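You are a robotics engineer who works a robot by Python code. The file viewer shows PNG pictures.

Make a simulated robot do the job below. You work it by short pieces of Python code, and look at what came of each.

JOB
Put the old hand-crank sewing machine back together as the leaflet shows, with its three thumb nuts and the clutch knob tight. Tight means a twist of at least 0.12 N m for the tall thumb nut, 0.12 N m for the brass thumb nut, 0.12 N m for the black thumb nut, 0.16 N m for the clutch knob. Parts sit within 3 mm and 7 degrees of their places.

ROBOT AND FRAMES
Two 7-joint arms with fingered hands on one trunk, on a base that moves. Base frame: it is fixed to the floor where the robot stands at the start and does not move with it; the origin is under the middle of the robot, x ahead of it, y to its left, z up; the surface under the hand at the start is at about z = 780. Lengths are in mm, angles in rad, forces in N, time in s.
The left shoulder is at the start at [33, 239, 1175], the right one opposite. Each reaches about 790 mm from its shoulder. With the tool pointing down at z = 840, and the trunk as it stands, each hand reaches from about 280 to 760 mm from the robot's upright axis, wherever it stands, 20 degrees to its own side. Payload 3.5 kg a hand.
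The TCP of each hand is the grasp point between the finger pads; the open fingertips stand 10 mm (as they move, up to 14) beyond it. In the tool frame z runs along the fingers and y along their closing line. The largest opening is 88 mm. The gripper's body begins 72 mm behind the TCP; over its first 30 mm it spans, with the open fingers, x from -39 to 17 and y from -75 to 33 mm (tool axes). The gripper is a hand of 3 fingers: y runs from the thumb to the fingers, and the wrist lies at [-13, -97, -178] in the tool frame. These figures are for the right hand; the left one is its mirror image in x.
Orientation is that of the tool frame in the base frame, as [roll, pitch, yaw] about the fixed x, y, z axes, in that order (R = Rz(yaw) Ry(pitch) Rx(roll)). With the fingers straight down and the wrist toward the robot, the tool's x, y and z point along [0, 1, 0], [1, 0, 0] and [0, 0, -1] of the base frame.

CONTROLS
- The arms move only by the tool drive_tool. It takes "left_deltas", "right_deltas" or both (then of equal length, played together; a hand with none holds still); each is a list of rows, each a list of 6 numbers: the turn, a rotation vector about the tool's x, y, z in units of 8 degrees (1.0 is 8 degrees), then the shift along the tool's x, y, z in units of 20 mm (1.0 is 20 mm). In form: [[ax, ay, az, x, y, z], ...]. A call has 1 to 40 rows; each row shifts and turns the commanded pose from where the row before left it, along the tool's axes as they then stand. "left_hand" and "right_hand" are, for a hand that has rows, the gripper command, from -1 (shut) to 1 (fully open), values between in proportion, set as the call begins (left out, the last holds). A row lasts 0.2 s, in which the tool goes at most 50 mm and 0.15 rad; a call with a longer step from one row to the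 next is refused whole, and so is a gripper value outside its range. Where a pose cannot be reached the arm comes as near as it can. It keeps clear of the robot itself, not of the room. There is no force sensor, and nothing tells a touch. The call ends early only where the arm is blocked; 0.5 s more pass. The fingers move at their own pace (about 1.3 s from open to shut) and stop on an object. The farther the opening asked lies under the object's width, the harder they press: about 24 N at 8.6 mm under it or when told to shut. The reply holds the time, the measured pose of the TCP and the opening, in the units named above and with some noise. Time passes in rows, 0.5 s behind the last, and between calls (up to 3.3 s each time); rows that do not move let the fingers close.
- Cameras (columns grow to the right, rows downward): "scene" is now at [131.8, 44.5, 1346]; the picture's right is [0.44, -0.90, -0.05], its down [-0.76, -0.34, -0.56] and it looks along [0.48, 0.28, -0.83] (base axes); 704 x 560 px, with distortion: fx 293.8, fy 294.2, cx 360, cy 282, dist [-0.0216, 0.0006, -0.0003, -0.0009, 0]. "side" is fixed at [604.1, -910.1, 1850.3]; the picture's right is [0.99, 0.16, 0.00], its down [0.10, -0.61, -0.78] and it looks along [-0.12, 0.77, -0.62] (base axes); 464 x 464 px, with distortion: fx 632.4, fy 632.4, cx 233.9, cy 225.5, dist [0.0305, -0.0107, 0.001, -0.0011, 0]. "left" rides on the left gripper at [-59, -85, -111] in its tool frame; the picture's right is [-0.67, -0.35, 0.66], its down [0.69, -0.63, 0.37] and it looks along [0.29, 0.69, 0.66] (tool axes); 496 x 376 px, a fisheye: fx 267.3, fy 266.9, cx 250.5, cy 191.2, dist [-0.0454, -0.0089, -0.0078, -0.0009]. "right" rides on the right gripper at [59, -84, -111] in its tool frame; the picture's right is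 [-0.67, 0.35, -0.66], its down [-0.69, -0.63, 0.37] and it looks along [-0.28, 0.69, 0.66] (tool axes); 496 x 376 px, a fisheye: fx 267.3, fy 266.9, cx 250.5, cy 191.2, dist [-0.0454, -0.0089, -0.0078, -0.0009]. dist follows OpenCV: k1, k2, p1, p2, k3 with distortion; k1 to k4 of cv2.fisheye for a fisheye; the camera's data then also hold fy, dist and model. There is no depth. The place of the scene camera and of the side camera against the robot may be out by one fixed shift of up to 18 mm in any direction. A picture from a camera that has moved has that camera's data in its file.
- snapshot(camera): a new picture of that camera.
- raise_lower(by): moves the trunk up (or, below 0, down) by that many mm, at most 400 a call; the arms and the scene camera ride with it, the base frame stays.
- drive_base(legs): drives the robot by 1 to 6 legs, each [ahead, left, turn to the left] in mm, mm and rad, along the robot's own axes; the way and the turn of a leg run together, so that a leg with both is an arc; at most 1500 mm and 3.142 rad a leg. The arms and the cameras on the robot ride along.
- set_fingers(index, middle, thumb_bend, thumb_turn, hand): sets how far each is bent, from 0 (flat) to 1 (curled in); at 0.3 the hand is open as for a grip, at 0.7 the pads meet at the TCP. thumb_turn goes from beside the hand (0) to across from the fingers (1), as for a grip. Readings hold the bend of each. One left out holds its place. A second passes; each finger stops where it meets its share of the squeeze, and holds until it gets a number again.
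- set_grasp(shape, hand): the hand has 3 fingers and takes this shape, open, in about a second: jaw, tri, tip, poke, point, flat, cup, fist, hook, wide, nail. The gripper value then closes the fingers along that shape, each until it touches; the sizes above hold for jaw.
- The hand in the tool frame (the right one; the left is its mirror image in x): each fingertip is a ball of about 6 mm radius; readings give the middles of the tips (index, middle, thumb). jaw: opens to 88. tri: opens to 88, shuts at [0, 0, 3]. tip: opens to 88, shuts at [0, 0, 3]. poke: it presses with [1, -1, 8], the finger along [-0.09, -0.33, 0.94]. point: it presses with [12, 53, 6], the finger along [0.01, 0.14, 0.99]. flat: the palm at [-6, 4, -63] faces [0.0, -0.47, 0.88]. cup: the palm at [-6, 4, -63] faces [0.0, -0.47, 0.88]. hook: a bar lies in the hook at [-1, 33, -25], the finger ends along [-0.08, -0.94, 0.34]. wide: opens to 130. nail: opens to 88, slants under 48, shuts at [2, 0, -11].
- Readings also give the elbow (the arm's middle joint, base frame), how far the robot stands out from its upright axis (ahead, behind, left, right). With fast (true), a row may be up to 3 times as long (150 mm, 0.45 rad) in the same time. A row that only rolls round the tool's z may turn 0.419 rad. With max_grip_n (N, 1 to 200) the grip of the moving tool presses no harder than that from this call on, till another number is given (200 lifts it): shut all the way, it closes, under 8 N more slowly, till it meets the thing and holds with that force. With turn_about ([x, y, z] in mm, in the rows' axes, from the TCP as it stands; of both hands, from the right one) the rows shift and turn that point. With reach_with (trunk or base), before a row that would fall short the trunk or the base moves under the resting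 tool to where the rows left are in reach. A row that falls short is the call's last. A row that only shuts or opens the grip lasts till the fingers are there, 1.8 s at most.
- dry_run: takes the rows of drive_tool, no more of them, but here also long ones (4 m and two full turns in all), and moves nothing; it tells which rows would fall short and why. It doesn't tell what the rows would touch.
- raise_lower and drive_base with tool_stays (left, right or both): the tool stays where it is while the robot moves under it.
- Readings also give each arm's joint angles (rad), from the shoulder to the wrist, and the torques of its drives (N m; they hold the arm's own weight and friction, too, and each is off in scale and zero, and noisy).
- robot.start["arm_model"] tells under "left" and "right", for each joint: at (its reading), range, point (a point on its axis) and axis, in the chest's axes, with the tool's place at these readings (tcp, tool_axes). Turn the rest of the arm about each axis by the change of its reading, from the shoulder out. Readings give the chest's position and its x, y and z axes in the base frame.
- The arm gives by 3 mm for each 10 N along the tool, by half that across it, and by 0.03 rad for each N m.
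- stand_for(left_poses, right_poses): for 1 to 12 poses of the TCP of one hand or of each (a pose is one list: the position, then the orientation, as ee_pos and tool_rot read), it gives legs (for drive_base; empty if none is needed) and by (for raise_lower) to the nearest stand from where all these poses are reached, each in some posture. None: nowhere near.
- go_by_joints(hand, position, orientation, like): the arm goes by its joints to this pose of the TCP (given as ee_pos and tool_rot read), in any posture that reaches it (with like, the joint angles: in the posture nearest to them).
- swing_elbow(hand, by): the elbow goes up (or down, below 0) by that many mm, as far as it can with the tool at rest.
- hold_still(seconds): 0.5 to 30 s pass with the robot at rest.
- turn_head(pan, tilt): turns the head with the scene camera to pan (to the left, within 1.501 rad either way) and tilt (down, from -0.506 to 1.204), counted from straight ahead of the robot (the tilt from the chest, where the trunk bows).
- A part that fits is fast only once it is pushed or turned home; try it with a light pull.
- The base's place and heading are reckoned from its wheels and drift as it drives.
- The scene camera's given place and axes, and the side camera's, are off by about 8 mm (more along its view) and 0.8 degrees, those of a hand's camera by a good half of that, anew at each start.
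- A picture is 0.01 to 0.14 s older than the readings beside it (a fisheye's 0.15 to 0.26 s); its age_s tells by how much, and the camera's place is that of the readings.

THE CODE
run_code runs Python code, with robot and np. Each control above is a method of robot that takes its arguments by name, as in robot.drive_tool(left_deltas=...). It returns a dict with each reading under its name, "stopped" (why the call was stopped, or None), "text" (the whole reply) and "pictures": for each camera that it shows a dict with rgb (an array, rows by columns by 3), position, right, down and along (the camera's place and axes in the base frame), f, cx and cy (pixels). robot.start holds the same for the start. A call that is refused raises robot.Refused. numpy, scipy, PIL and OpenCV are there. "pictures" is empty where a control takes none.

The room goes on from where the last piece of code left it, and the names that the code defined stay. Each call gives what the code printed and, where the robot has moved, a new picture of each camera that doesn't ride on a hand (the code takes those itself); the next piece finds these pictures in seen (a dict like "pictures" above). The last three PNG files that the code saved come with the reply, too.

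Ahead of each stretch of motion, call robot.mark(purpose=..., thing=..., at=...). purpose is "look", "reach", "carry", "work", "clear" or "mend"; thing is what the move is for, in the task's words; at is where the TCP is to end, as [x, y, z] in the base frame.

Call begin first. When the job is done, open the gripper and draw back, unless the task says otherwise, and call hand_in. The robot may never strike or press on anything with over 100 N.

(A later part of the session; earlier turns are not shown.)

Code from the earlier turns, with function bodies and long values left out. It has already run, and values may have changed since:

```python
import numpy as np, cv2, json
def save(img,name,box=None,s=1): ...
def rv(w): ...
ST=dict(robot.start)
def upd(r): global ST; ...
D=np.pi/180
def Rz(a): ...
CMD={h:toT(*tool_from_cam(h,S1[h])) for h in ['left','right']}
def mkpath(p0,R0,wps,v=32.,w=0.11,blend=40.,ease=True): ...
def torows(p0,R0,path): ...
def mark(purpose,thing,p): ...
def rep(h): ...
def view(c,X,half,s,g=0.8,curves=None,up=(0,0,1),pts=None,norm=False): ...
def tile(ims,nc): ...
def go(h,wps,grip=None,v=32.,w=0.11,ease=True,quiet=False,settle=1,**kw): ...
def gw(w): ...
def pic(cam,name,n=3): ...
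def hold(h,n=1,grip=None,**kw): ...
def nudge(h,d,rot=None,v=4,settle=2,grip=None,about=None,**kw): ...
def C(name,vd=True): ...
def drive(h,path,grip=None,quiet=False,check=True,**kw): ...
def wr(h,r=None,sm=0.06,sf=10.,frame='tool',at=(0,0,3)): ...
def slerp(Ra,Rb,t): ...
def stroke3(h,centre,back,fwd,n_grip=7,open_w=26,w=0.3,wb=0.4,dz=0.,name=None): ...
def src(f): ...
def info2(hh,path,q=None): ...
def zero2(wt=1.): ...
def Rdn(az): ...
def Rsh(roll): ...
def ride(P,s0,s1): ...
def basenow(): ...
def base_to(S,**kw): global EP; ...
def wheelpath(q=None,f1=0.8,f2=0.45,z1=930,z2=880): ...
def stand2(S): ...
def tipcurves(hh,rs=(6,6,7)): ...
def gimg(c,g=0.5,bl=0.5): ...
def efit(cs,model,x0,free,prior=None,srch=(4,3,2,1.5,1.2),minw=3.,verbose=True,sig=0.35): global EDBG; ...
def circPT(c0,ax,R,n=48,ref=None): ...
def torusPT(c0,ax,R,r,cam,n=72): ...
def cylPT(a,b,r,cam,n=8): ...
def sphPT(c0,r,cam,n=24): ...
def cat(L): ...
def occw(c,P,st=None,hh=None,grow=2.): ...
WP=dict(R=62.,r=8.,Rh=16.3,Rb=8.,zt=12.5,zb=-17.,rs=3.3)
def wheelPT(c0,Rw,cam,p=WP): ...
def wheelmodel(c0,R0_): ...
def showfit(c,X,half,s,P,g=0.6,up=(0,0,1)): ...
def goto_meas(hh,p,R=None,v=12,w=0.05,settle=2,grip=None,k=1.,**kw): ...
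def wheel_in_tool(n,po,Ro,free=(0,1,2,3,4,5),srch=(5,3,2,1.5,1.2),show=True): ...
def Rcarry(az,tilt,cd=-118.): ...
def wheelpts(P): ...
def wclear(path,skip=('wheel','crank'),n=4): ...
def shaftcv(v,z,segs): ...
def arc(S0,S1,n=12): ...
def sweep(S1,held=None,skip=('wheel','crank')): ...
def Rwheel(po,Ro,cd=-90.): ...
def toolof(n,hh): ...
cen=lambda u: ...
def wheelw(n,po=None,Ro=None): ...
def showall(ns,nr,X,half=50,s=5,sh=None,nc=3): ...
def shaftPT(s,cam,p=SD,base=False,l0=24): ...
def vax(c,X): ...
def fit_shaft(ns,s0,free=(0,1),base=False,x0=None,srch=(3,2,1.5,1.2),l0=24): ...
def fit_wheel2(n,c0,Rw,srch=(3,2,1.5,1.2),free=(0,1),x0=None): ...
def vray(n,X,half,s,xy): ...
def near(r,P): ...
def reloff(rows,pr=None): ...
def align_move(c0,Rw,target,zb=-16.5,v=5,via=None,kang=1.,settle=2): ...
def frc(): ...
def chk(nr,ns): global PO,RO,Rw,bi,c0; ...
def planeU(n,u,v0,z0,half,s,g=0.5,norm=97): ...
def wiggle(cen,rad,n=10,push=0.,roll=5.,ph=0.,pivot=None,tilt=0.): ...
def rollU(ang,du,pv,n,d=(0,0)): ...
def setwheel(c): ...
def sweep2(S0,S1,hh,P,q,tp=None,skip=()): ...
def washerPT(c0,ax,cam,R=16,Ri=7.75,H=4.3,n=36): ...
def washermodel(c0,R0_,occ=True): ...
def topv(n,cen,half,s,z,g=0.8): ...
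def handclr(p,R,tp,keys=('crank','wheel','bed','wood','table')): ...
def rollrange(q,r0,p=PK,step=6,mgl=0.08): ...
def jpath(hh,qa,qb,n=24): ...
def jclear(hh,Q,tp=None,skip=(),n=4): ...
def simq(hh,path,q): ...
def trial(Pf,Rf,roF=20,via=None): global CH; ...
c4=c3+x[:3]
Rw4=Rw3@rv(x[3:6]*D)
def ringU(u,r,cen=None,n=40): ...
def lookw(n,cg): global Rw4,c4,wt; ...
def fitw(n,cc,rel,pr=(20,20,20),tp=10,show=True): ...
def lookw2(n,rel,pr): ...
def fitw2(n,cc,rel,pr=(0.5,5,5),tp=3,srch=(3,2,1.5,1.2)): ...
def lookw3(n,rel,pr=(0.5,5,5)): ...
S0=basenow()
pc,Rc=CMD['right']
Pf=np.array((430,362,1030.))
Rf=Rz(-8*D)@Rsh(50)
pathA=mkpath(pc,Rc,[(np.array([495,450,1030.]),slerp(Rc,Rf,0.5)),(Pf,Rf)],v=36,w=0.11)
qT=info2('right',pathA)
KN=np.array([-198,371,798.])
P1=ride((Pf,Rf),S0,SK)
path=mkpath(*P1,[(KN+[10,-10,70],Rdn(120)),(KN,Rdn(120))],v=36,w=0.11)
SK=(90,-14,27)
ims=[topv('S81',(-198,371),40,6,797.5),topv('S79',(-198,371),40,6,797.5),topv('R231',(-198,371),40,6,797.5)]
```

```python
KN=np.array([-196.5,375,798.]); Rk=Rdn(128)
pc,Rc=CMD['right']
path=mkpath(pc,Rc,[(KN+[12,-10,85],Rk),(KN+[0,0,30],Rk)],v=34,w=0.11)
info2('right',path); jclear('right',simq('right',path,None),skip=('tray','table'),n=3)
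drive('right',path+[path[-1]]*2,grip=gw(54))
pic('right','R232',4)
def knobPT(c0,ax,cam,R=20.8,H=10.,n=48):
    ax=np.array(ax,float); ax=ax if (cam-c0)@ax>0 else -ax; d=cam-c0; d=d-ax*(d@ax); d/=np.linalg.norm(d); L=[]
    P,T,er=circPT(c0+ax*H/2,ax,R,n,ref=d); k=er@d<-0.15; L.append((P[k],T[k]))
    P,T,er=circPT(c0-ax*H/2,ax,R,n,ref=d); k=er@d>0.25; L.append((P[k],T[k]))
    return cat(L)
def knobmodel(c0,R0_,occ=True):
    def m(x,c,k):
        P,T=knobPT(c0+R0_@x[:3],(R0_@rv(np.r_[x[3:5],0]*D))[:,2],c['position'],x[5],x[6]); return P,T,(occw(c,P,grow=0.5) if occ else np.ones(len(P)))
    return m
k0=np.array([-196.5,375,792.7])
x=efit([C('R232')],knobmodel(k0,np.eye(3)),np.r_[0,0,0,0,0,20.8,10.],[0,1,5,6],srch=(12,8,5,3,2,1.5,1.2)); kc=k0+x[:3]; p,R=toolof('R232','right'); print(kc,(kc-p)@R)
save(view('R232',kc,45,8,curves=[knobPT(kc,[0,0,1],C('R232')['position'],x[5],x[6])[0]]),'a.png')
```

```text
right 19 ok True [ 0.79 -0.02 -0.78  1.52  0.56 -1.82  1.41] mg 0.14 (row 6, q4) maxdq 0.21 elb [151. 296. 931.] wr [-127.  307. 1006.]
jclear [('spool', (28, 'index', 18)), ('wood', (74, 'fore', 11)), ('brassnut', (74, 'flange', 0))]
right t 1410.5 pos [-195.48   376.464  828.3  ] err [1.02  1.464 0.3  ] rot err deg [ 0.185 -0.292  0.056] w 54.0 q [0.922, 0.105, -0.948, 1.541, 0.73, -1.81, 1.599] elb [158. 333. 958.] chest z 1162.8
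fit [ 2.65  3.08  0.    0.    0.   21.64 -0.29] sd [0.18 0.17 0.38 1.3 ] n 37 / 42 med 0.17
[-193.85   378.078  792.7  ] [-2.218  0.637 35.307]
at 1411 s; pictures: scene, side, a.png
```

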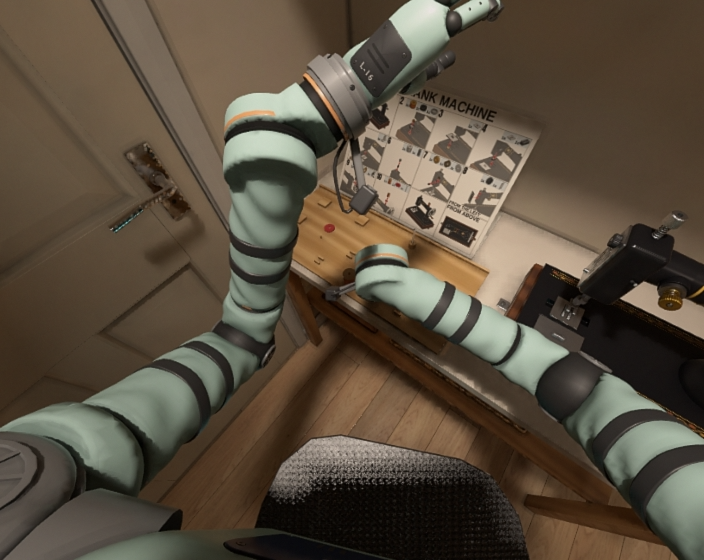

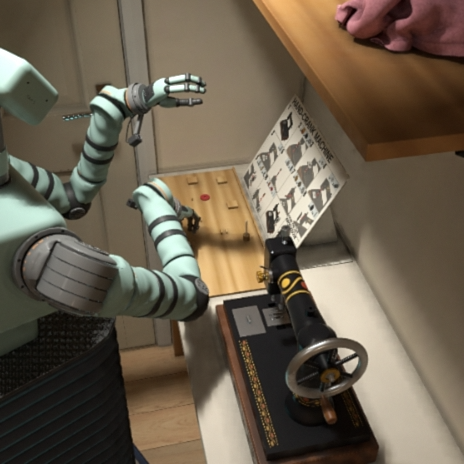

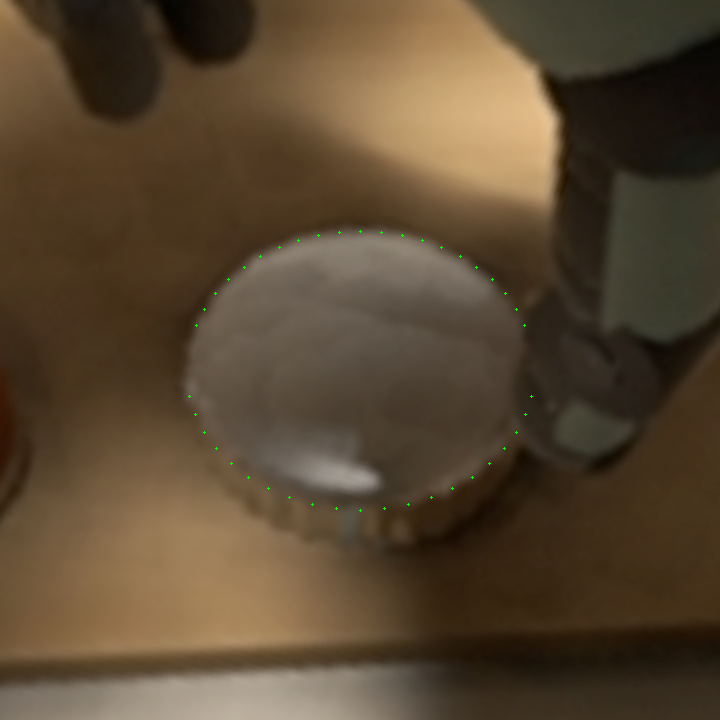

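```python
def rimmodel(c0,R0_,occ=True):
    def m(x,c,k):
        P,T,_=circPT(c0+R0_@x[:3],(R0_@rv(np.r_[x[3:5],0]*D))[:,2],x[5],48); return P,T,(occw(c,P,grow=0.5) if occ else np.ones(len(P)))
    return m
k0=np.array([-194,374.5,797.7])
x=efit([C('R232')],rimmodel(k0,np.eye(3)),np.r_[0,0,0,0,0,20.9],[0,1,5],srch=(4,3,2,1.5,1.2)); kc=k0+x[:3]; KR=x[5]; print(kc,(kc-p)@R)
pt=kc-R@np.array([0,0.3,0.]); pt[2]=798.3
pc,Rc=CMD['right']; d=pt-p; d[2]=pt[2]-pc[2]; print(d)
go('right',[(pc+[d[0],d[1],-12],Rc),(pc+d,Rc)],v=9,settle=2,grip=gw(50))
print(ST['right_fingertips'],wr('right',frame='table'))
pic('right','R233',4); p,R=toolof('R233','right')
x=efit([C('R233')],rimmodel(kc,np.eye(3)),np.r_[0,0,0,0,0,KR],[0,1,5]); print(kc+x[:3],(kc+x[:3]-p)@R)
save(view('R233',kc,45,8,curves=[circPT(kc+x[:3],[0,0,1.],x[5])[0]]),'a.png')
```

```text
fit [-0.09 -0.12  0.    0.    0.   20.8 ] sd [0.13 0.12 0.09] n 41 / 48 med 0.10
[-194.09   374.379  797.7  ] [ 0.226 -2.134 30.298]
[  1.472  -1.99  -29.7  ]
right t 1412.2 pos [-194.109  374.991  797.7  ] err [ 0.919  1.981 -0.6  ] rot err deg [ 0.185 -0.292  0.056] w 50.6 q [0.908, 0.115, -1.007, 1.487, 0.674, -1.705, 1.595] elb [163. 332. 954.] chest z 1163.2
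[[6.9, 31.7, 3.1], [-6.9, 31.7, 3.5], [0.6, -32.3, 1.8]] (array([-0.7,  0.4, -0.6]), array([-0.011, -0.011, -0.038]), 0.061)
fit [-0.05  0.29  0.    0.    0.   20.57] sd [0.16 0.13 0.12] n 34 / 48 med 0.17
[-194.137  374.667  797.7  ] [ 1.445 -0.261  1.137]
at 1412 s; pictures: scene, side, a.png
```

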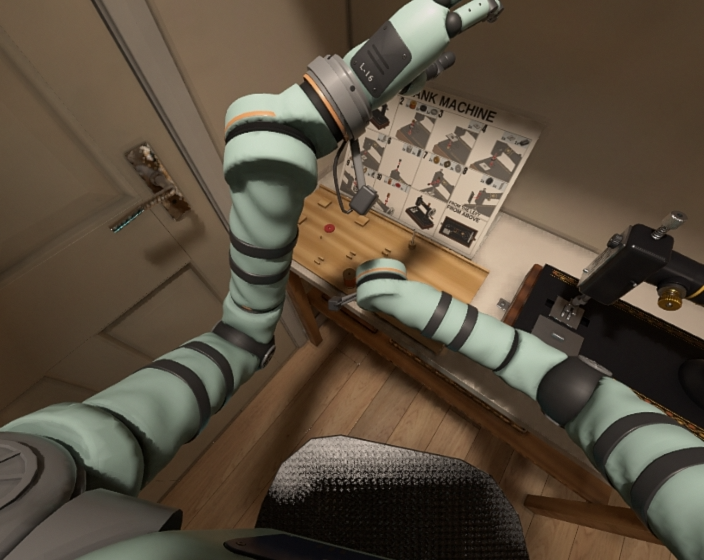

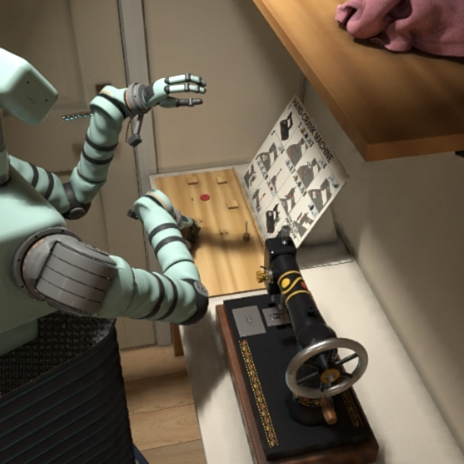

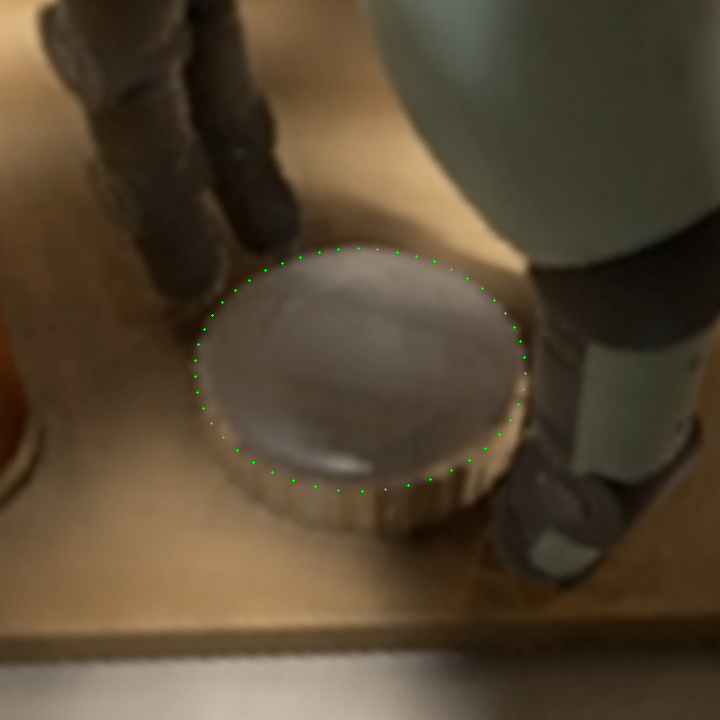

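```python
nudge('right',[-0.9,-0.7,-2.0],v=2,settle=1,grip=gw(46))
F=wr('right',frame='table'); print(ST['right_fingertips'],F)
if F[0][2]>2.5: nudge('right',[0,0,0.8],v=2,settle=0)
hold('right',1,grip=-1,max_grip_n=8); hold('right',1)
print(ST['right_fingertips'],wr('right',frame='table'))
pc,Rc=CMD['right']; mark('carry','clutch knob',(480,531,1026))
drive('right',[(pc+[0,0,z],Rc) for z in (3,9,17,27,35,35)])
print(ST['right_fingertips'],wr('right',frame='table'))
pic('right','R234',4); p,R=toolof('R234','right'); kt=np.array([0,0,0.]); k0=p+R@kt
x=efit([C('R234')],rimmodel(k0,R),np.r_[0,0,0,0,0,20.8],[0,1,2,3,4]); kt=kt+x[:3]; print(kt)
save(view('R234',k0,45,8,curves=[circPT(p+R@kt,(R@rv(np.r_[x[3:5],0]*D))[:,2],x[5])[0]]),'a.png')
```

```text
right t 1413.3 pos [-195.735  373.784  797.6  ] err [0.193 1.474 1.3  ] rot err deg [ 0.239 -0.25   0.056] w 46.8 q [0.906, 0.112, -1.011, 1.484, 0.667, -1.703, 1.597] elb [160. 333. 954.] chest z 1163.2
[[6.8, 28.7, 3.0], [-7.3, 29.0, 3.2], [0.0, -30.9, 3.2]] (array([0.5, 0.3, 3.4]), array([ 0.003,  0.008, -0.042]), 0.061)
right t 1413.8 pos [-195.29   373.831  797.6  ] err [0.638 1.521 0.5  ] rot err deg [ 0.213 -0.124  0.114] w 48.6 q [0.904, 0.113, -1.011, 1.487, 0.668, -1.702, 1.597] elb [162. 336. 952.] chest z 1163.2
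right t 1414.5 pos [-194.741  374.159  797.2  ] err [1.188 1.849 0.1  ] rot err deg [ 0.248 -0.17  -0.001] w 37.4 q [0.906, 0.113, -1.009, 1.487, 0.67, -1.703, 1.597] elb [162. 336. 952.] chest z 1163.2
right t 1415.1 pos [-194.693  373.715  796.9  ] err [ 1.235  1.405 -0.2  ] rot err deg [ 0.15  -0.247 -0.001] w 35.8 q [0.904, 0.113, -1.009, 1.487, 0.67, -1.703, 1.595] elb [162. 336. 952.] chest z 1163.2
[[6.4, 24.1, 3.5], [-7.0, 23.2, 3.9], [0.4, -25.0, 1.5]] (array([0.5, 0.1, 2.1]), array([-0.011, -0.008, -0.013]), 0.061)
right t 1416.5 pos [-193.277  373.505  833.4  ] err [2.651 1.195 1.3  ] rot err deg [ 0.15  -0.247 -0.001] w 35.3 q [0.916, 0.103, -0.941, 1.56, 0.737, -1.834, 1.604] elb [159. 333. 960.] chest z 1163.2
[[7.3, 22.2, 3.2], [-7.0, 21.8, 2.7], [0.4, -25.0, 1.5]] (array([-0. , -0. , -0.7]), array([-0.023,  0.012, -0.021]), 0.061)
fit [ 1.5  -0.71 -0.51  1.58  2.05 20.8 ] sd [1.01 1.72 2.17 1.18 1.01] n 29 / 48 med 0.14
[ 1.501 -0.713 -0.509]
at 1416 s; pictures: scene, side, a.png
```

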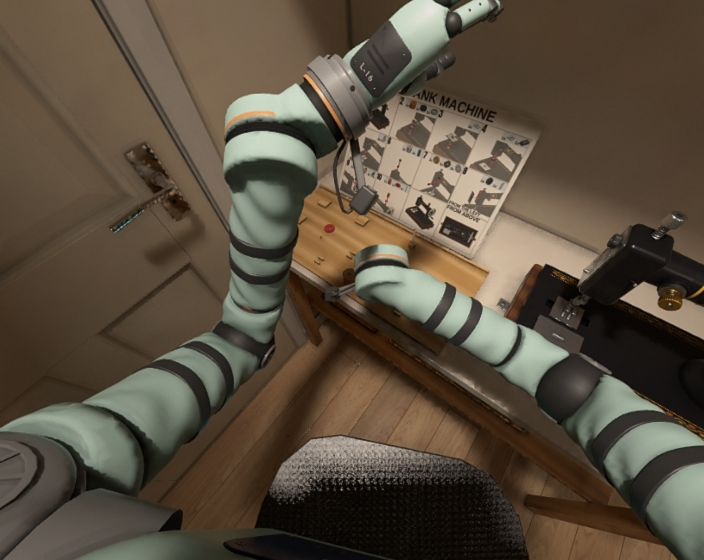

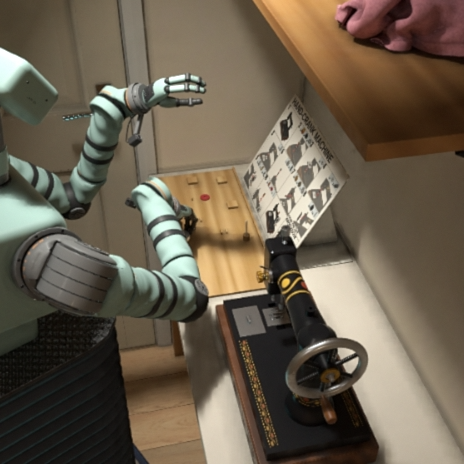

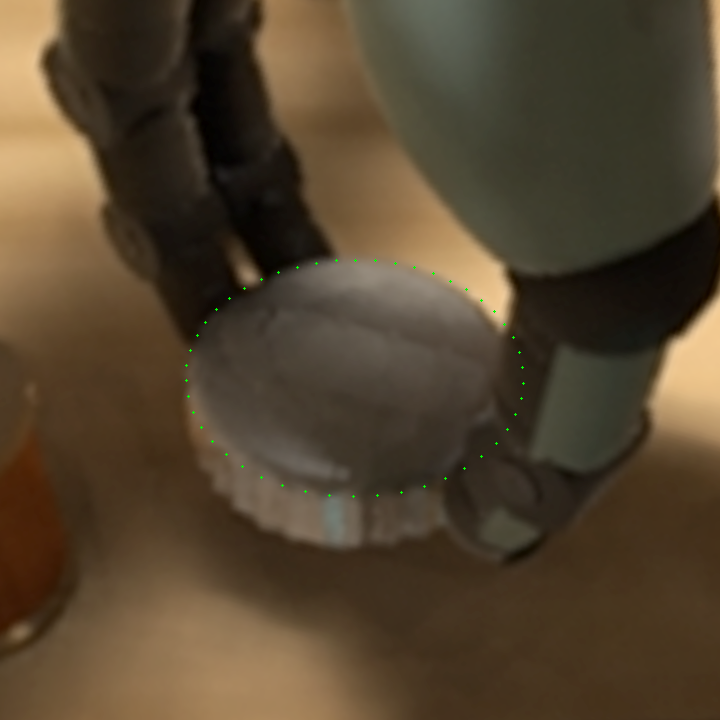

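```python
S0=basenow(); SP=(358,-14,8)
P1=ride((Pf,Rf),(361.5,-13.3,7.5),S0); pc,Rc=CMD['right']
path=mkpath(pc,Rc,[(pc+[15,-10,55],slerp(Rc,P1[1],0.1)),P1],v=30,w=0.10)
info2('right',path); jclear('right',simq('right',path,None),skip=('tray','table'),n=3)
drive('right',path); print(ST['right_fingertips'])
sweep(SP,skip=())
pic('right','R235',4); p,R=toolof('R235','right'); k0=p+R@kt
x=efit([C('R235')],rimmodel(k0,R),np.r_[0,0,0,0,0,20.8],[0,1,2,3,4],prior=[20,20,1,20,20,1]); print(kt+x[:3])
save(view('R235',k0,45,8,curves=[circPT(p+R@(kt+x[:3]),(R@rv(np.r_[x[3:5],0]*D))[:,2],x[5])[0]]),'a.png')
```

```text
right 19 ok True [-0.08  0.69 -0.32  2.25 -0.12  0.43  1.36] mg 0.15 (row 11, q4) maxdq 0.18 elb [471. 204. 922.] wr [225. 349. 948.]
jclear [('spool', (22, 'index', 0)), ('bed', (52, 'fore', 6)), ('wood', (60, 'fore', 6))]
right t 1421.2 pos [  40.039  365.012 1029.5  ] err [ 0.443  0.191 -0.5  ] rot err deg [ 0.308 -0.036  0.03 ] w 34.8 q [-0.082, 0.712, -0.325, 2.255, -0.08, 0.442, 1.318] elb [475. 204. 925.] chest z 1163.2
[[7.3, 22.2, 3.2], [-8.3, 22.0, 3.3], [0.4, -25.0, 1.5]]
(358, -14, 8) sweep [('brassnut', (44, 'r:middle', 4)), ('tenstud', (45, 'r:palm', 3)), ('wheel', (55, 'r:middle', 10)), ('discs', (56, 'r:middle', 4))]
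fit [ 0.31 -0.28 -0.15  1.7   1.02 20.8 ] sd [0.45 0.79 0.95 0.95 1.  ] n 28 / 48 med 0.13
[ 1.815 -0.997 -0.66 ]
at 1421 s; pictures: scene, side, a.png
```

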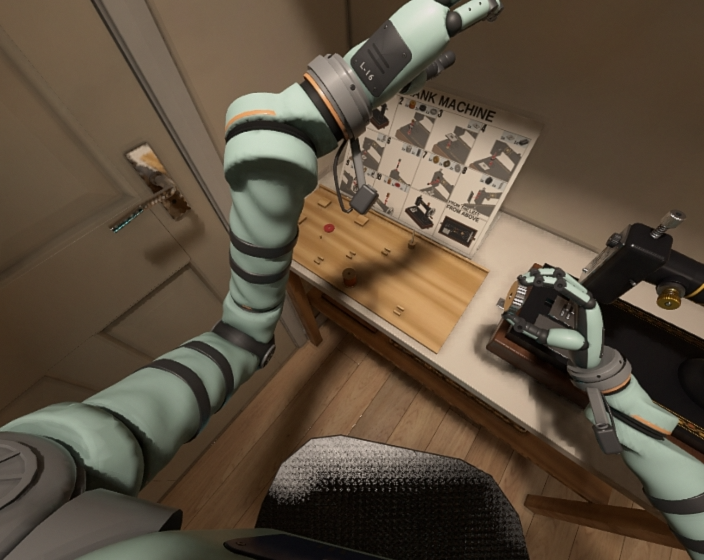

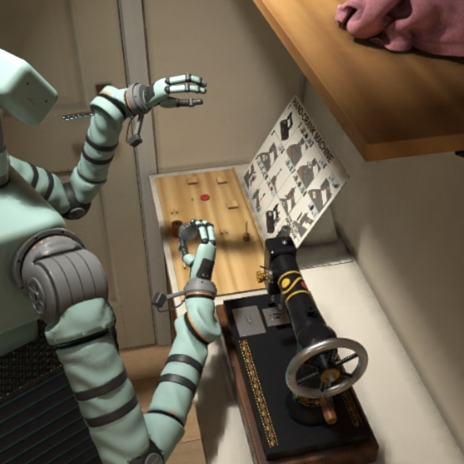

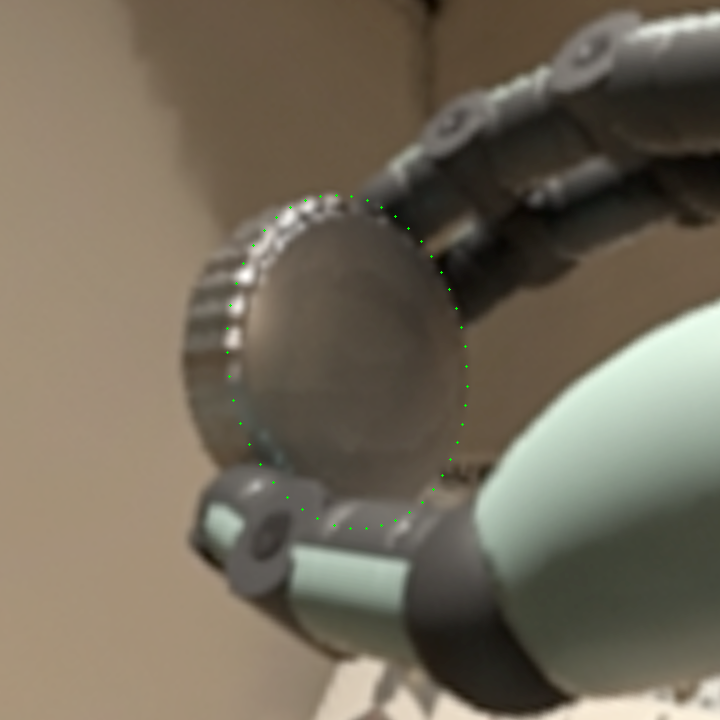

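```python
base_to(SP); rep('right')
pc,Rc=CMD['right']
for rF in (150,175,200):
    path=mkpath(pc,Rc,[(np.array([505,440,1032.]),Rz(-4*D)@Rsh(50+(rF-50)*0.55)),(np.array([500,520,1030.]),Rsh(rF-8)),(np.array([478,531,1027.]),Rsh(rF))],v=28,w=0.11)
    q=info2('right',path); jclear('right',simq('right',path,None))
    p2=[(np.array([452,531,1026.]),Rsh(r)) for r in np.arange(rF,-41,-8)]
    info2('right',p2,q); jclear('right',simq('right',p2,q),skip=('shaft','hub'))
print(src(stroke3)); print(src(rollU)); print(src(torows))
```

```text
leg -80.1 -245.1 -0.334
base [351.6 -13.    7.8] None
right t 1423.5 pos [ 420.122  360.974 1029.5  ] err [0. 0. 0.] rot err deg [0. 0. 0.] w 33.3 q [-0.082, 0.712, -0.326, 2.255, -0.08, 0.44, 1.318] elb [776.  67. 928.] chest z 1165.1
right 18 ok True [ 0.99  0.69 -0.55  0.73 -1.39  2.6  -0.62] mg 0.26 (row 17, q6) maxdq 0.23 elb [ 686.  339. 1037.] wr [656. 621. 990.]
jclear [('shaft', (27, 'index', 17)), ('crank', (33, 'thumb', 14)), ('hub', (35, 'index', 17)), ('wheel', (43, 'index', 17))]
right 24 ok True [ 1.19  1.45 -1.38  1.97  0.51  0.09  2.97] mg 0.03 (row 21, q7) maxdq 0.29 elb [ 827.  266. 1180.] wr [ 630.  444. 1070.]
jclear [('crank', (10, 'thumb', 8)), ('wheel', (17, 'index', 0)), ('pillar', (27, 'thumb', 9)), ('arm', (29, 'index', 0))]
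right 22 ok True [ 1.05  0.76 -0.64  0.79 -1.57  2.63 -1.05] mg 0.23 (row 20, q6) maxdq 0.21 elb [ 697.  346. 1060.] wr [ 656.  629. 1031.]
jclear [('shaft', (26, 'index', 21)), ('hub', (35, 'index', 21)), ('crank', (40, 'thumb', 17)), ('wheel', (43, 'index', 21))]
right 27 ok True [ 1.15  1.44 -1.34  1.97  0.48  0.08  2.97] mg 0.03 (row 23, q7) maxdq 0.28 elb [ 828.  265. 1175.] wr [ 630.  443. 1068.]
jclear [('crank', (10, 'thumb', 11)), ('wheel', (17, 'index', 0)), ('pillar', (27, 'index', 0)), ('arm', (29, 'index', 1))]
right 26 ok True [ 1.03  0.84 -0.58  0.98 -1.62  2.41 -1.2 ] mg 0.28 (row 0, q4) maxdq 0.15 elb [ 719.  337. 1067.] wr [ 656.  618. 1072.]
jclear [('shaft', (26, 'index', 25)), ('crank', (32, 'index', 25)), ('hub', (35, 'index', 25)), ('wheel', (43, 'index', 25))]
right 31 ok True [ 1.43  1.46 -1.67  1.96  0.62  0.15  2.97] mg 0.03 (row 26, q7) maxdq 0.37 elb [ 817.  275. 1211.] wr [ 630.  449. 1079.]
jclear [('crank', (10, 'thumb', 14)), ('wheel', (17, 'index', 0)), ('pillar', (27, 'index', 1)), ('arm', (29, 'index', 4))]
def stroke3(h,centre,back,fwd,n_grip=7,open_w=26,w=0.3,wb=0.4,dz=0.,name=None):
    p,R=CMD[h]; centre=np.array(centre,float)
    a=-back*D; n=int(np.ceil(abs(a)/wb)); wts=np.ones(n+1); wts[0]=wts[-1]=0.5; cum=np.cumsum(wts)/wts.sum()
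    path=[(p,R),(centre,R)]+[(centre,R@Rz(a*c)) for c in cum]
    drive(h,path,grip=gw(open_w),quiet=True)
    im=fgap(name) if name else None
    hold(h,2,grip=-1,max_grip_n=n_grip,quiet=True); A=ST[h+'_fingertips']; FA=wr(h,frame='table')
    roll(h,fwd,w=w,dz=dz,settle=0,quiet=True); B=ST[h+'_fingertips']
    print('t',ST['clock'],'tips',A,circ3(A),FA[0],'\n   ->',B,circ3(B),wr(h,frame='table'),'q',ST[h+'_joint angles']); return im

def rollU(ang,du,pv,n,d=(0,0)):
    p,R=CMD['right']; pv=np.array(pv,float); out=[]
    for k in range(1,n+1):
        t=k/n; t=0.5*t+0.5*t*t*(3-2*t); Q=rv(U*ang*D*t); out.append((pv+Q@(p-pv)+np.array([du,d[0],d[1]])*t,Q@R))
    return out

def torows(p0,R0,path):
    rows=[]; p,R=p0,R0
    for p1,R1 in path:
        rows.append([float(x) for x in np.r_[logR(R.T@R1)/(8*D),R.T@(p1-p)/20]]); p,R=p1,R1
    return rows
at 1424 s; pictures: scene, side
```

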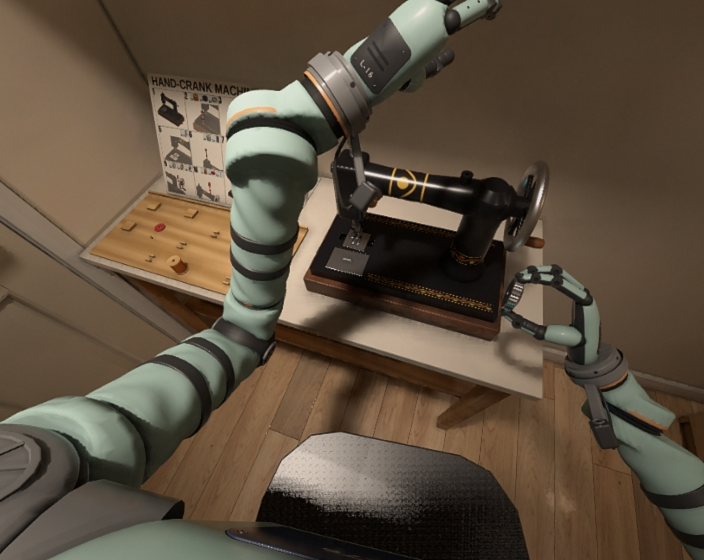

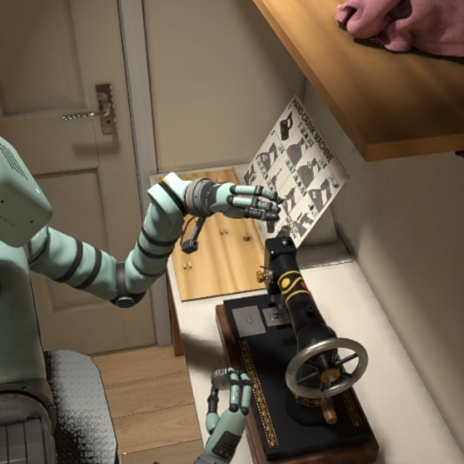

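```python
print(ST['right_fingertips'],ST['right_width'])
def knobfit(n,pr=1.,show=True):
    global kt
    p,R=toolof(n,'right'); k0=p+R@kt
    x=efit([C(n)],rimmodel(k0,R),np.r_[0,0,0,0,0,20.8],[0,1,2,3,4],prior=[20,20,pr,20,20,1]); k=kt+x[:3]; Rk_=R@rv(np.r_[x[3:5],0]*D); print('knob in tool',k,'tilt',x[3:5].round(1))
    if show: save(view(n,k0,45,8,curves=[circPT(p+R@k,Rk_[:,2],x[5])[0]]),'a.png')
    return p+R@k,Rk_
pic('right','R236',4); knobfit('R236')
```

```text
[[8.4, 23.3, 4.0], [-8.3, 22.0, 3.3], [0.4, -25.6, 2.9]] 33.3
fit [ 0.64 -0.96  0.02  1.69 -2.33 20.8 ] sd [0.43 0.71 0.89 0.76 0.81] n 29 / 48 med 0.15
knob in tool [ 2.144 -1.674 -0.493] tilt [ 1.7 -2.3]
at 1424 s; pictures: a.png
```

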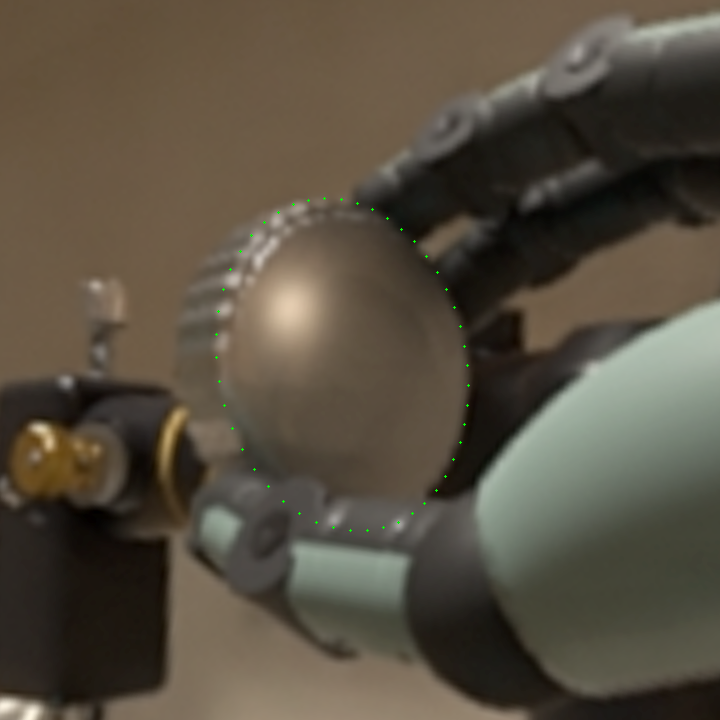

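```python
pc,Rc=CMD['right']; rF=165
path=mkpath(pc,Rc,[(np.array([495,440,1032.]),Rz(-4*D)@Rsh(50+(rF-50)*0.55)),(np.array([492,520,1030.]),Rsh(rF-8)),(np.array([470,531,1027.]),Rsh(rF))],v=28,w=0.11)
q=info2('right',path); jclear('right',simq('right',path,None))
mark('carry','clutch knob',(455,531,1026))
drive('right',path+[path[-1]]*2); print(ST['right_fingertips'])
def wheelfit(n,srch=(4,3,2,1.5,1.2),kn=None):
    m0=wheelmodel(c4,Rw4)
    def m(x,c,k):
        P,T,w=m0(x,c,k)
        if kn is not None:
            d=P-c['position']; d/=np.linalg.norm(d,axis=1)[:,None]; e=kn-c['position']; w=w*(np.linalg.norm(e-d*(d@e)[:,None],axis=1)>24)
        return P,T,w
    x=efit([C(n)],m,np.zeros(6),range(6),srch=srch); cc=c4+x[:3]; RR=Rw4@rv(x[3:6]*D); print('wheel',cc,RR[:,2]); return cc,RR
pic('right','R237',4); kc,Rkn=knobfit('R237',show=False)
cc,RR=wheelfit('R237',srch=(10,7,4,3,2,1.5,1.2),kn=kc+Rkn[:,2]*4)
print('knob rel',kc-cc,Rkn[:,2])
save(view('R237',cc+[25,0,0],85,5,curves=[wheelPT(cc,RR,C('R237')['position'],WP)[0],circPT(kc,Rkn[:,2],20.8)[0]]),'a.png')
```

```text
right 21 ok True [ 1.04  0.72 -0.62  0.76 -1.49  2.61 -0.88] mg 0.25 (row 20, q6) maxdq 0.22 elb [ 688.  346. 1051.] wr [ 648.  628. 1014.]
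jclear [('shaft', (20, 'index', 20)), ('hub', (27, 'index', 20)), ('wheel', (35, 'index', 20)), ('crank', (35, 'thumb', 16))]
right t 1428.9 pos [ 468.163  533.905 1025.8  ] err [-1.837  2.905 -1.2  ] rot err deg [ 0.058 -0.062  0.26 ] w 33.3 q [1.049, 0.733, -0.641, 0.761, -1.485, 2.635, -0.906] elb [ 686.  348. 1052.] chest z 1163.8
[[6.9, 23.6, 4.3], [-6.9, 22.1, 3.4], [0.4, -25.6, 2.9]]
fit [ 0.79 -0.73  0.16  2.19 -1.76 20.8 ] sd [0.44 0.77 0.97 0.89 0.97] n 30 / 48 med 0.19
knob in tool [ 2.292 -1.441 -0.349] tilt [ 2.2 -1.8]
fit [-0.34 -0.91  0.59  2.3   0.43 -1.05] sd [0.25 0.12 0.14 0.24 0.32 0.19] n 133 / 270 med 0.25
wheel [ 421.757  530.551 1026.848] [ 0.999 -0.046  0.004]
knob rel [47.606  4.501 -2.421] [-0.999  0.041  0.018]
at 1429 s; pictures: scene, side, a.png
```

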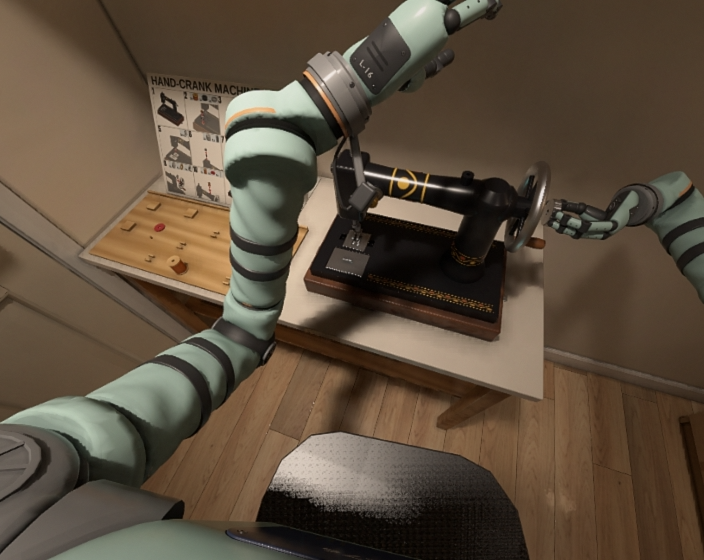

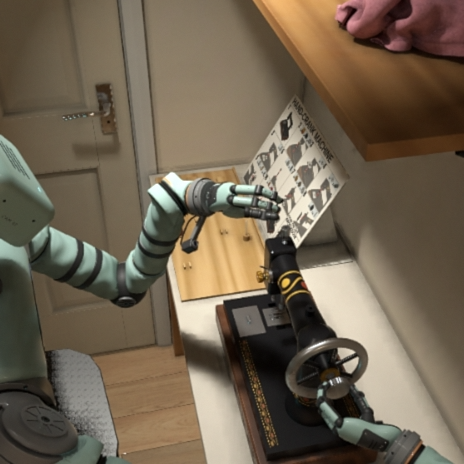

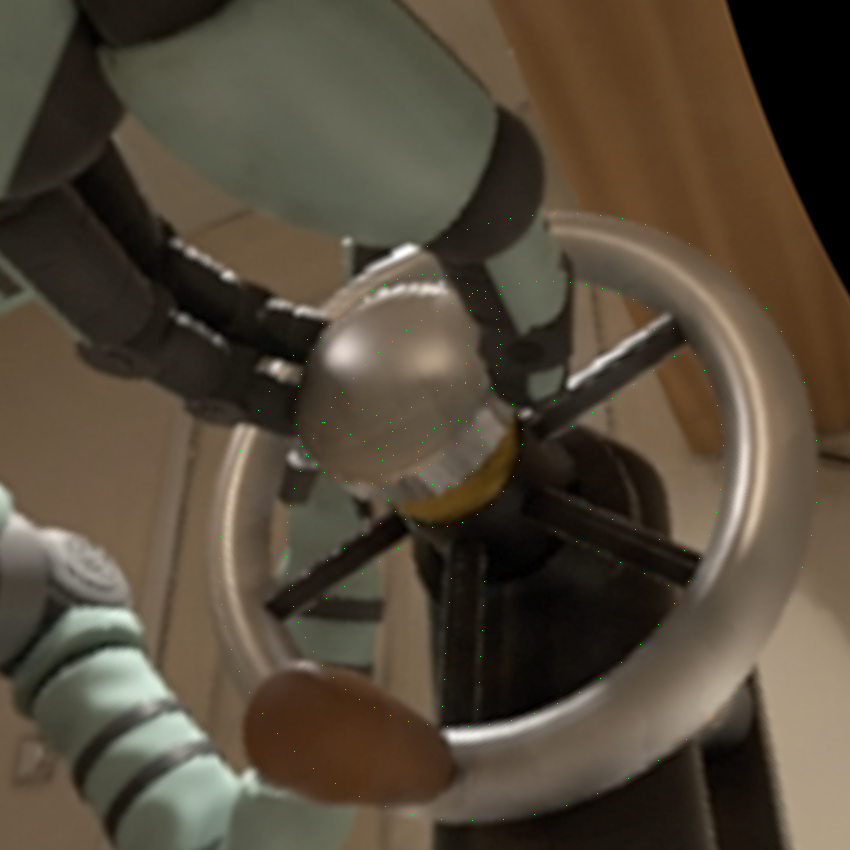

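```python
AXK=np.array([1,-0.022,0.003]); AXK/=np.linalg.norm(AXK)
def kalign(cc,kc,Rkn,du,kang=0.7,v=5,settle=2):
    b=kc+Rkn[:,2]*10.2; ax=np.cross(-Rkn[:,2],AXK); Q=rv(ax*kang); p,R=CMD['right']; tg=cc+AXK*du+[0,0,0.3]; d=tg-b
    print('move',d.round(1),'turn',(ax/D).round(1)); return go('right',[(b+Q@(p-b)+d,Q@R)],v=v,w=0.03,settle=settle)
kalign(cc,kc,Rkn,28.5,settle=3)
def lookk(n,show=True):
    pic('right',n,4); kc,Rkn=knobfit(n,pr=0.6,show=False); cc,RR=wheelfit(n,kn=kc+Rkn[:,2]*4); b=kc+Rkn[:,2]*10.2-cc
    print('knob inner face rel',b-np.array([0,AXK[1],AXK[2]])*b[0],'axis',Rkn[:,2],'F',wr('right',frame='table'))
    if show: save(tile([view(n,cc+[25,0,0],42,8),view(n,cc+[25,0,0],42,8,curves=[circPT(kc,Rkn[:,2],20.8)[0],circPT(kc+Rkn[:,2]*10.2,Rkn[:,2],20.8)[0],circPT(cc+AXK*14.4,AXK,15.85)[0]])],2),'a.png')
    return cc,kc,Rkn
zero2(1.)
cc,kc,Rkn=lookk('R238')
```

```text
move [-8.9 -5.5  2.6] turn [-0.  -1.2  1.1]
right t 1430.6 pos [ 460.151  526.759 1028.3  ] err [-0.948  1.159 -1.485] rot err deg [0.096 0.158 0.048] w 33.4 q [1.014, 0.73, -0.583, 0.845, -1.443, 2.539, -0.784] elb [ 690.  340. 1051.] chest z 1163.8
fit [ 0.55 -0.67  0.02  1.98 -2.18 20.8 ] sd [0.3  0.51 0.6  0.86 1.24] n 26 / 48 med 0.18
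knob in tool [ 2.052 -1.379 -0.485] tilt [ 2.  -2.2]
fit [ 1.9   0.12 -1.04 -0.23  0.31  0.92] sd [0.19 0.1  0.11 0.25 0.27 0.16] n 147 / 270 med 0.24
wheel [ 423.998  531.583 1025.209] [ 1.    -0.002  0.003]
knob inner face rel [26.794 -1.978  1.886] axis [-0.999  0.031  0.017] F (array([0., 0., 0.]), array([0., 0., 0.]), 0.063)
at 1431 s; pictures: scene, side, a.png
```

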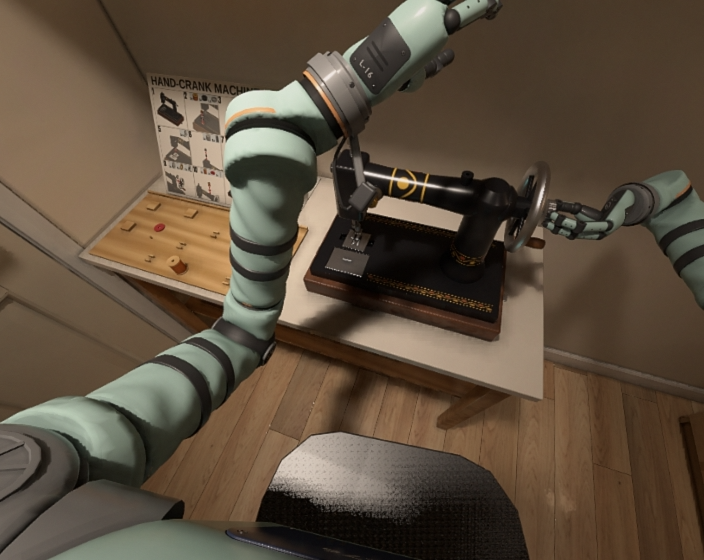

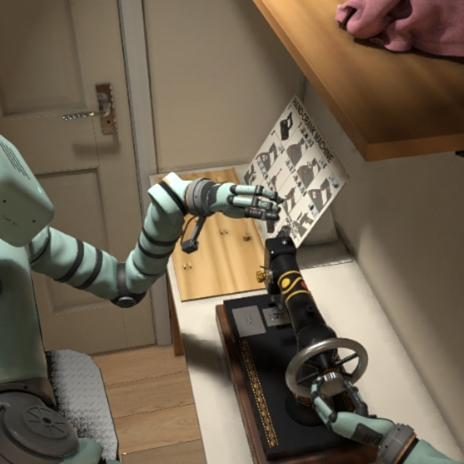

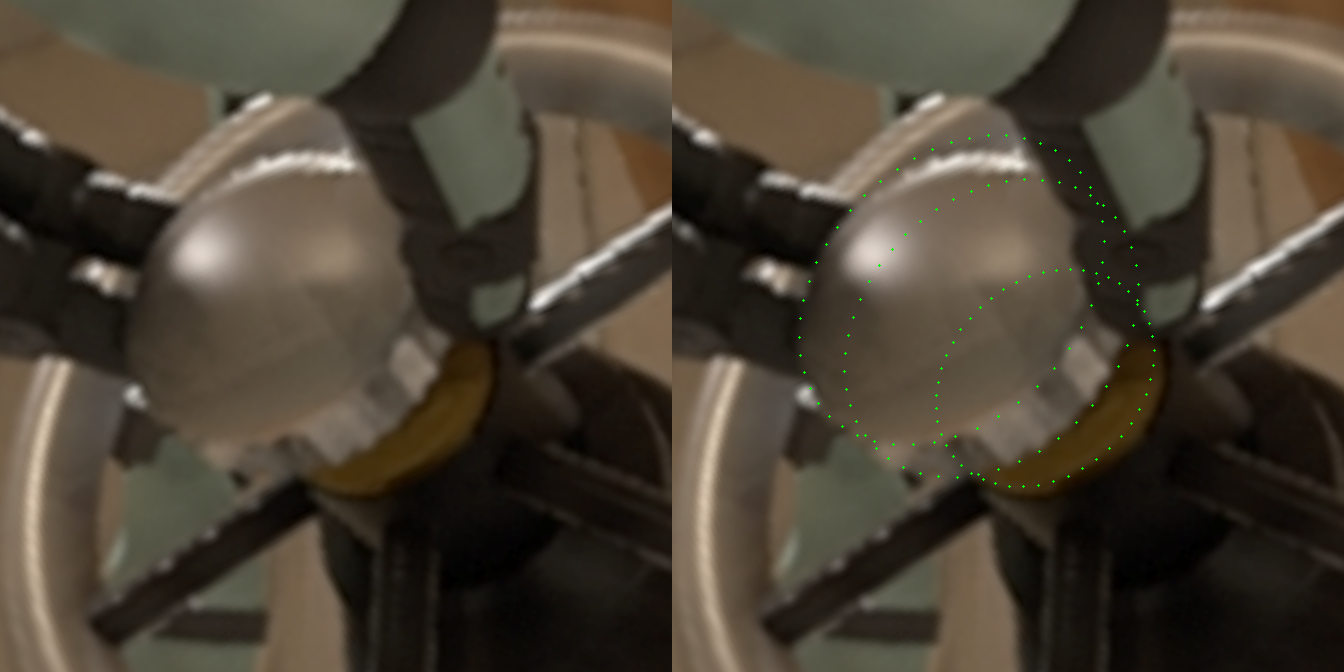

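```python
def tview(n,X,half,s,g=0.8,curves=None,norm=False):
    p,R=toolof(n,'right'); cu=[P@R.T+p for P in (curves or [])]
    return view(n,p+R@np.array(X,float),half,s,g=g,curves=cu,up=-R[:,2],norm=norm)
kk=np.array([2.05,-1.38,-0.5]); ax=rv(np.array([2,-2.2,0])*D)[:,2]
cu=[circPT(kk,ax,20.8)[0],circPT(kk+ax*10.2,ax,20.8)[0]]
save(tile([tview(n,[1,0,3],28,9,norm=99.5) for n in ['R236','R237','R238']]+[tview(n,[1,0,3],28,9,curves=cu,norm=99.5) for n in ['R236','R237','R238']],3),'a.png')
```

```text
at 1431 s; pictures: a.png
```

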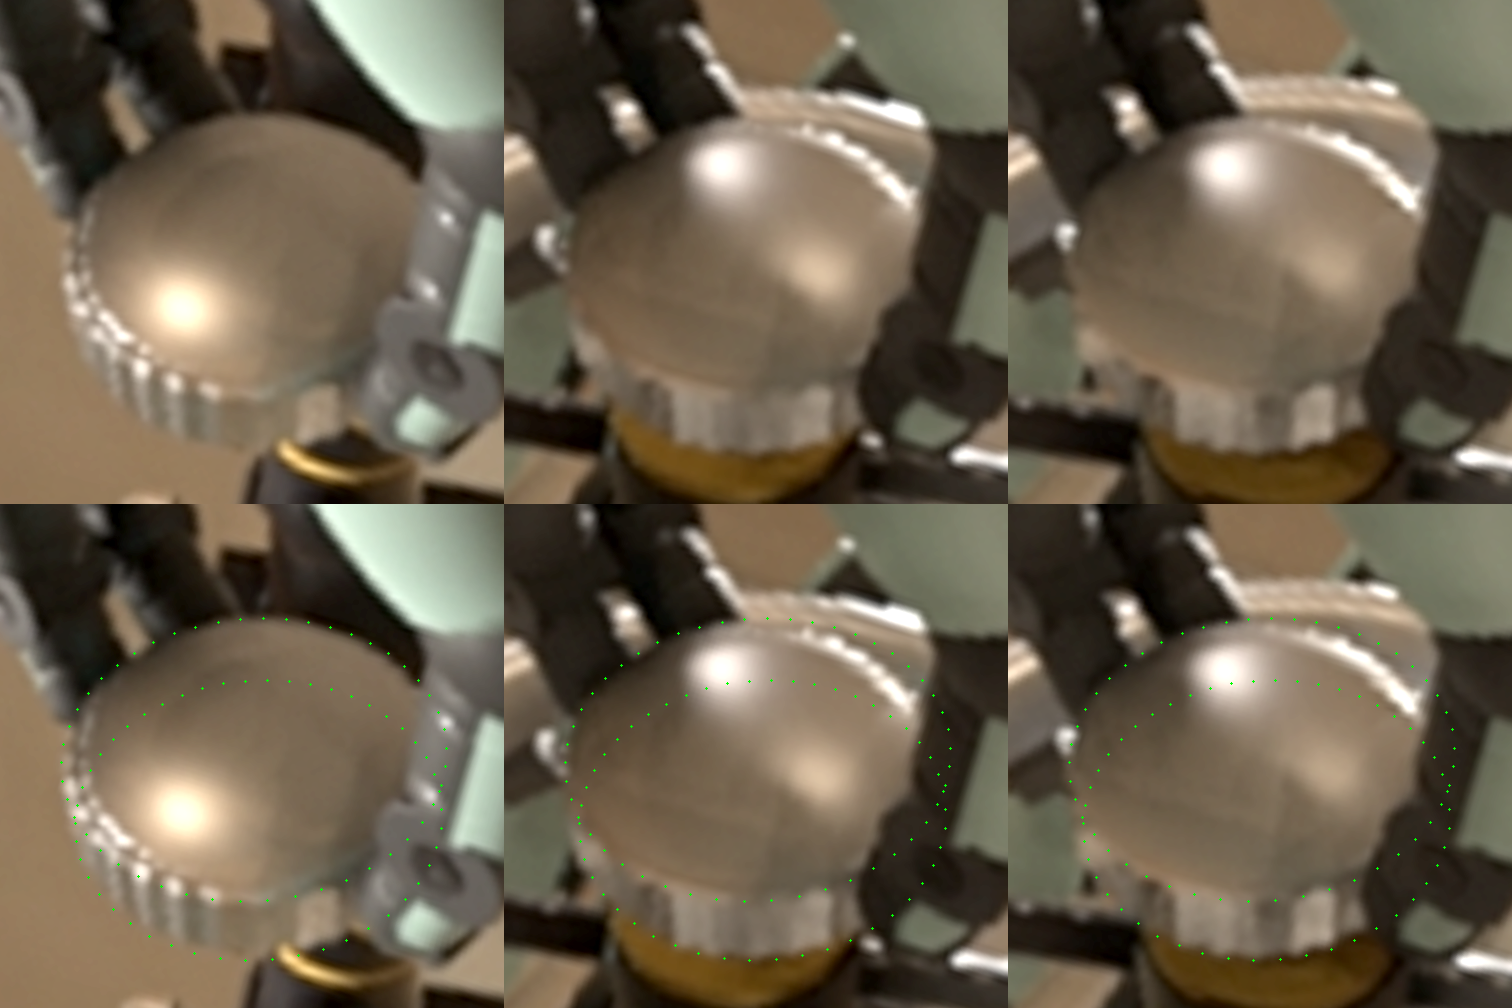

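```python
AXK=np.array([1,-0.006,0.004]); AXK/=np.linalg.norm(AXK)
def wheelfit(n,srch=(5,4,3,2,1.5,1.2),kn=None):
    m0=wheelmodel(c4,Rw4)
    def m(x,c,k):
        P,T,w=m0(x,c,k)
        if kn is not None:
            d=P-c['position']; d/=np.linalg.norm(d,axis=1)[:,None]; e=kn-c['position']; w=w*(np.linalg.norm(e-d*(d@e)[:,None],axis=1)>24)
        return P,T,w
    x=efit([C(n)],m,np.zeros(6),range(6),srch=srch,prior=[20,20,20,0.2,0.2,20]); cc=c4+x[:3]; RR=Rw4@rv(x[3:6]*D); print('wheel',cc,RR[:,2],'turn',x[5].round(1)); return cc,RR
ims=[]
for n in ['R237','R238']:
    p,R=toolof(n,'right'); kc=p+R@kk; Rkn=R@rv(np.array([2,-2.2,0])*D); cc,RR=wheelfit(n,kn=kc+Rkn[:,2]*4); b=kc+Rkn[:,2]*10.2-cc; print(n,b-np.array([0,AXK[1],AXK[2]])*b[0])
    ims.append(view(n,cc+[10,0,0],78,4.8,curves=[wheelPT(cc,RR,C(n)['position'],WP)[0]],norm=99.5))
save(tile(ims,2),'a.png')
```

```text
fit [ 2.06 -1.04  0.04  0.02  0.    0.91] sd [0.2  0.1  0.11 0.15 0.17 0.18] n 140 / 270 med 0.25
wheel [ 424.159  530.418 1026.295] [ 1.    -0.006  0.008] turn 0.9
R237 [35.165  5.251 -1.495]
fit [ 1.92  0.16 -1.11  0.02  0.05  1.  ] sd [0.18 0.09 0.1  0.15 0.16 0.16] n 145 / 270 med 0.26
wheel [ 424.022  531.617 1025.144] [ 1.    -0.006  0.008] turn 1.0
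R238 [26.785 -2.434  1.928]
at 1431 s; pictures: a.png
```

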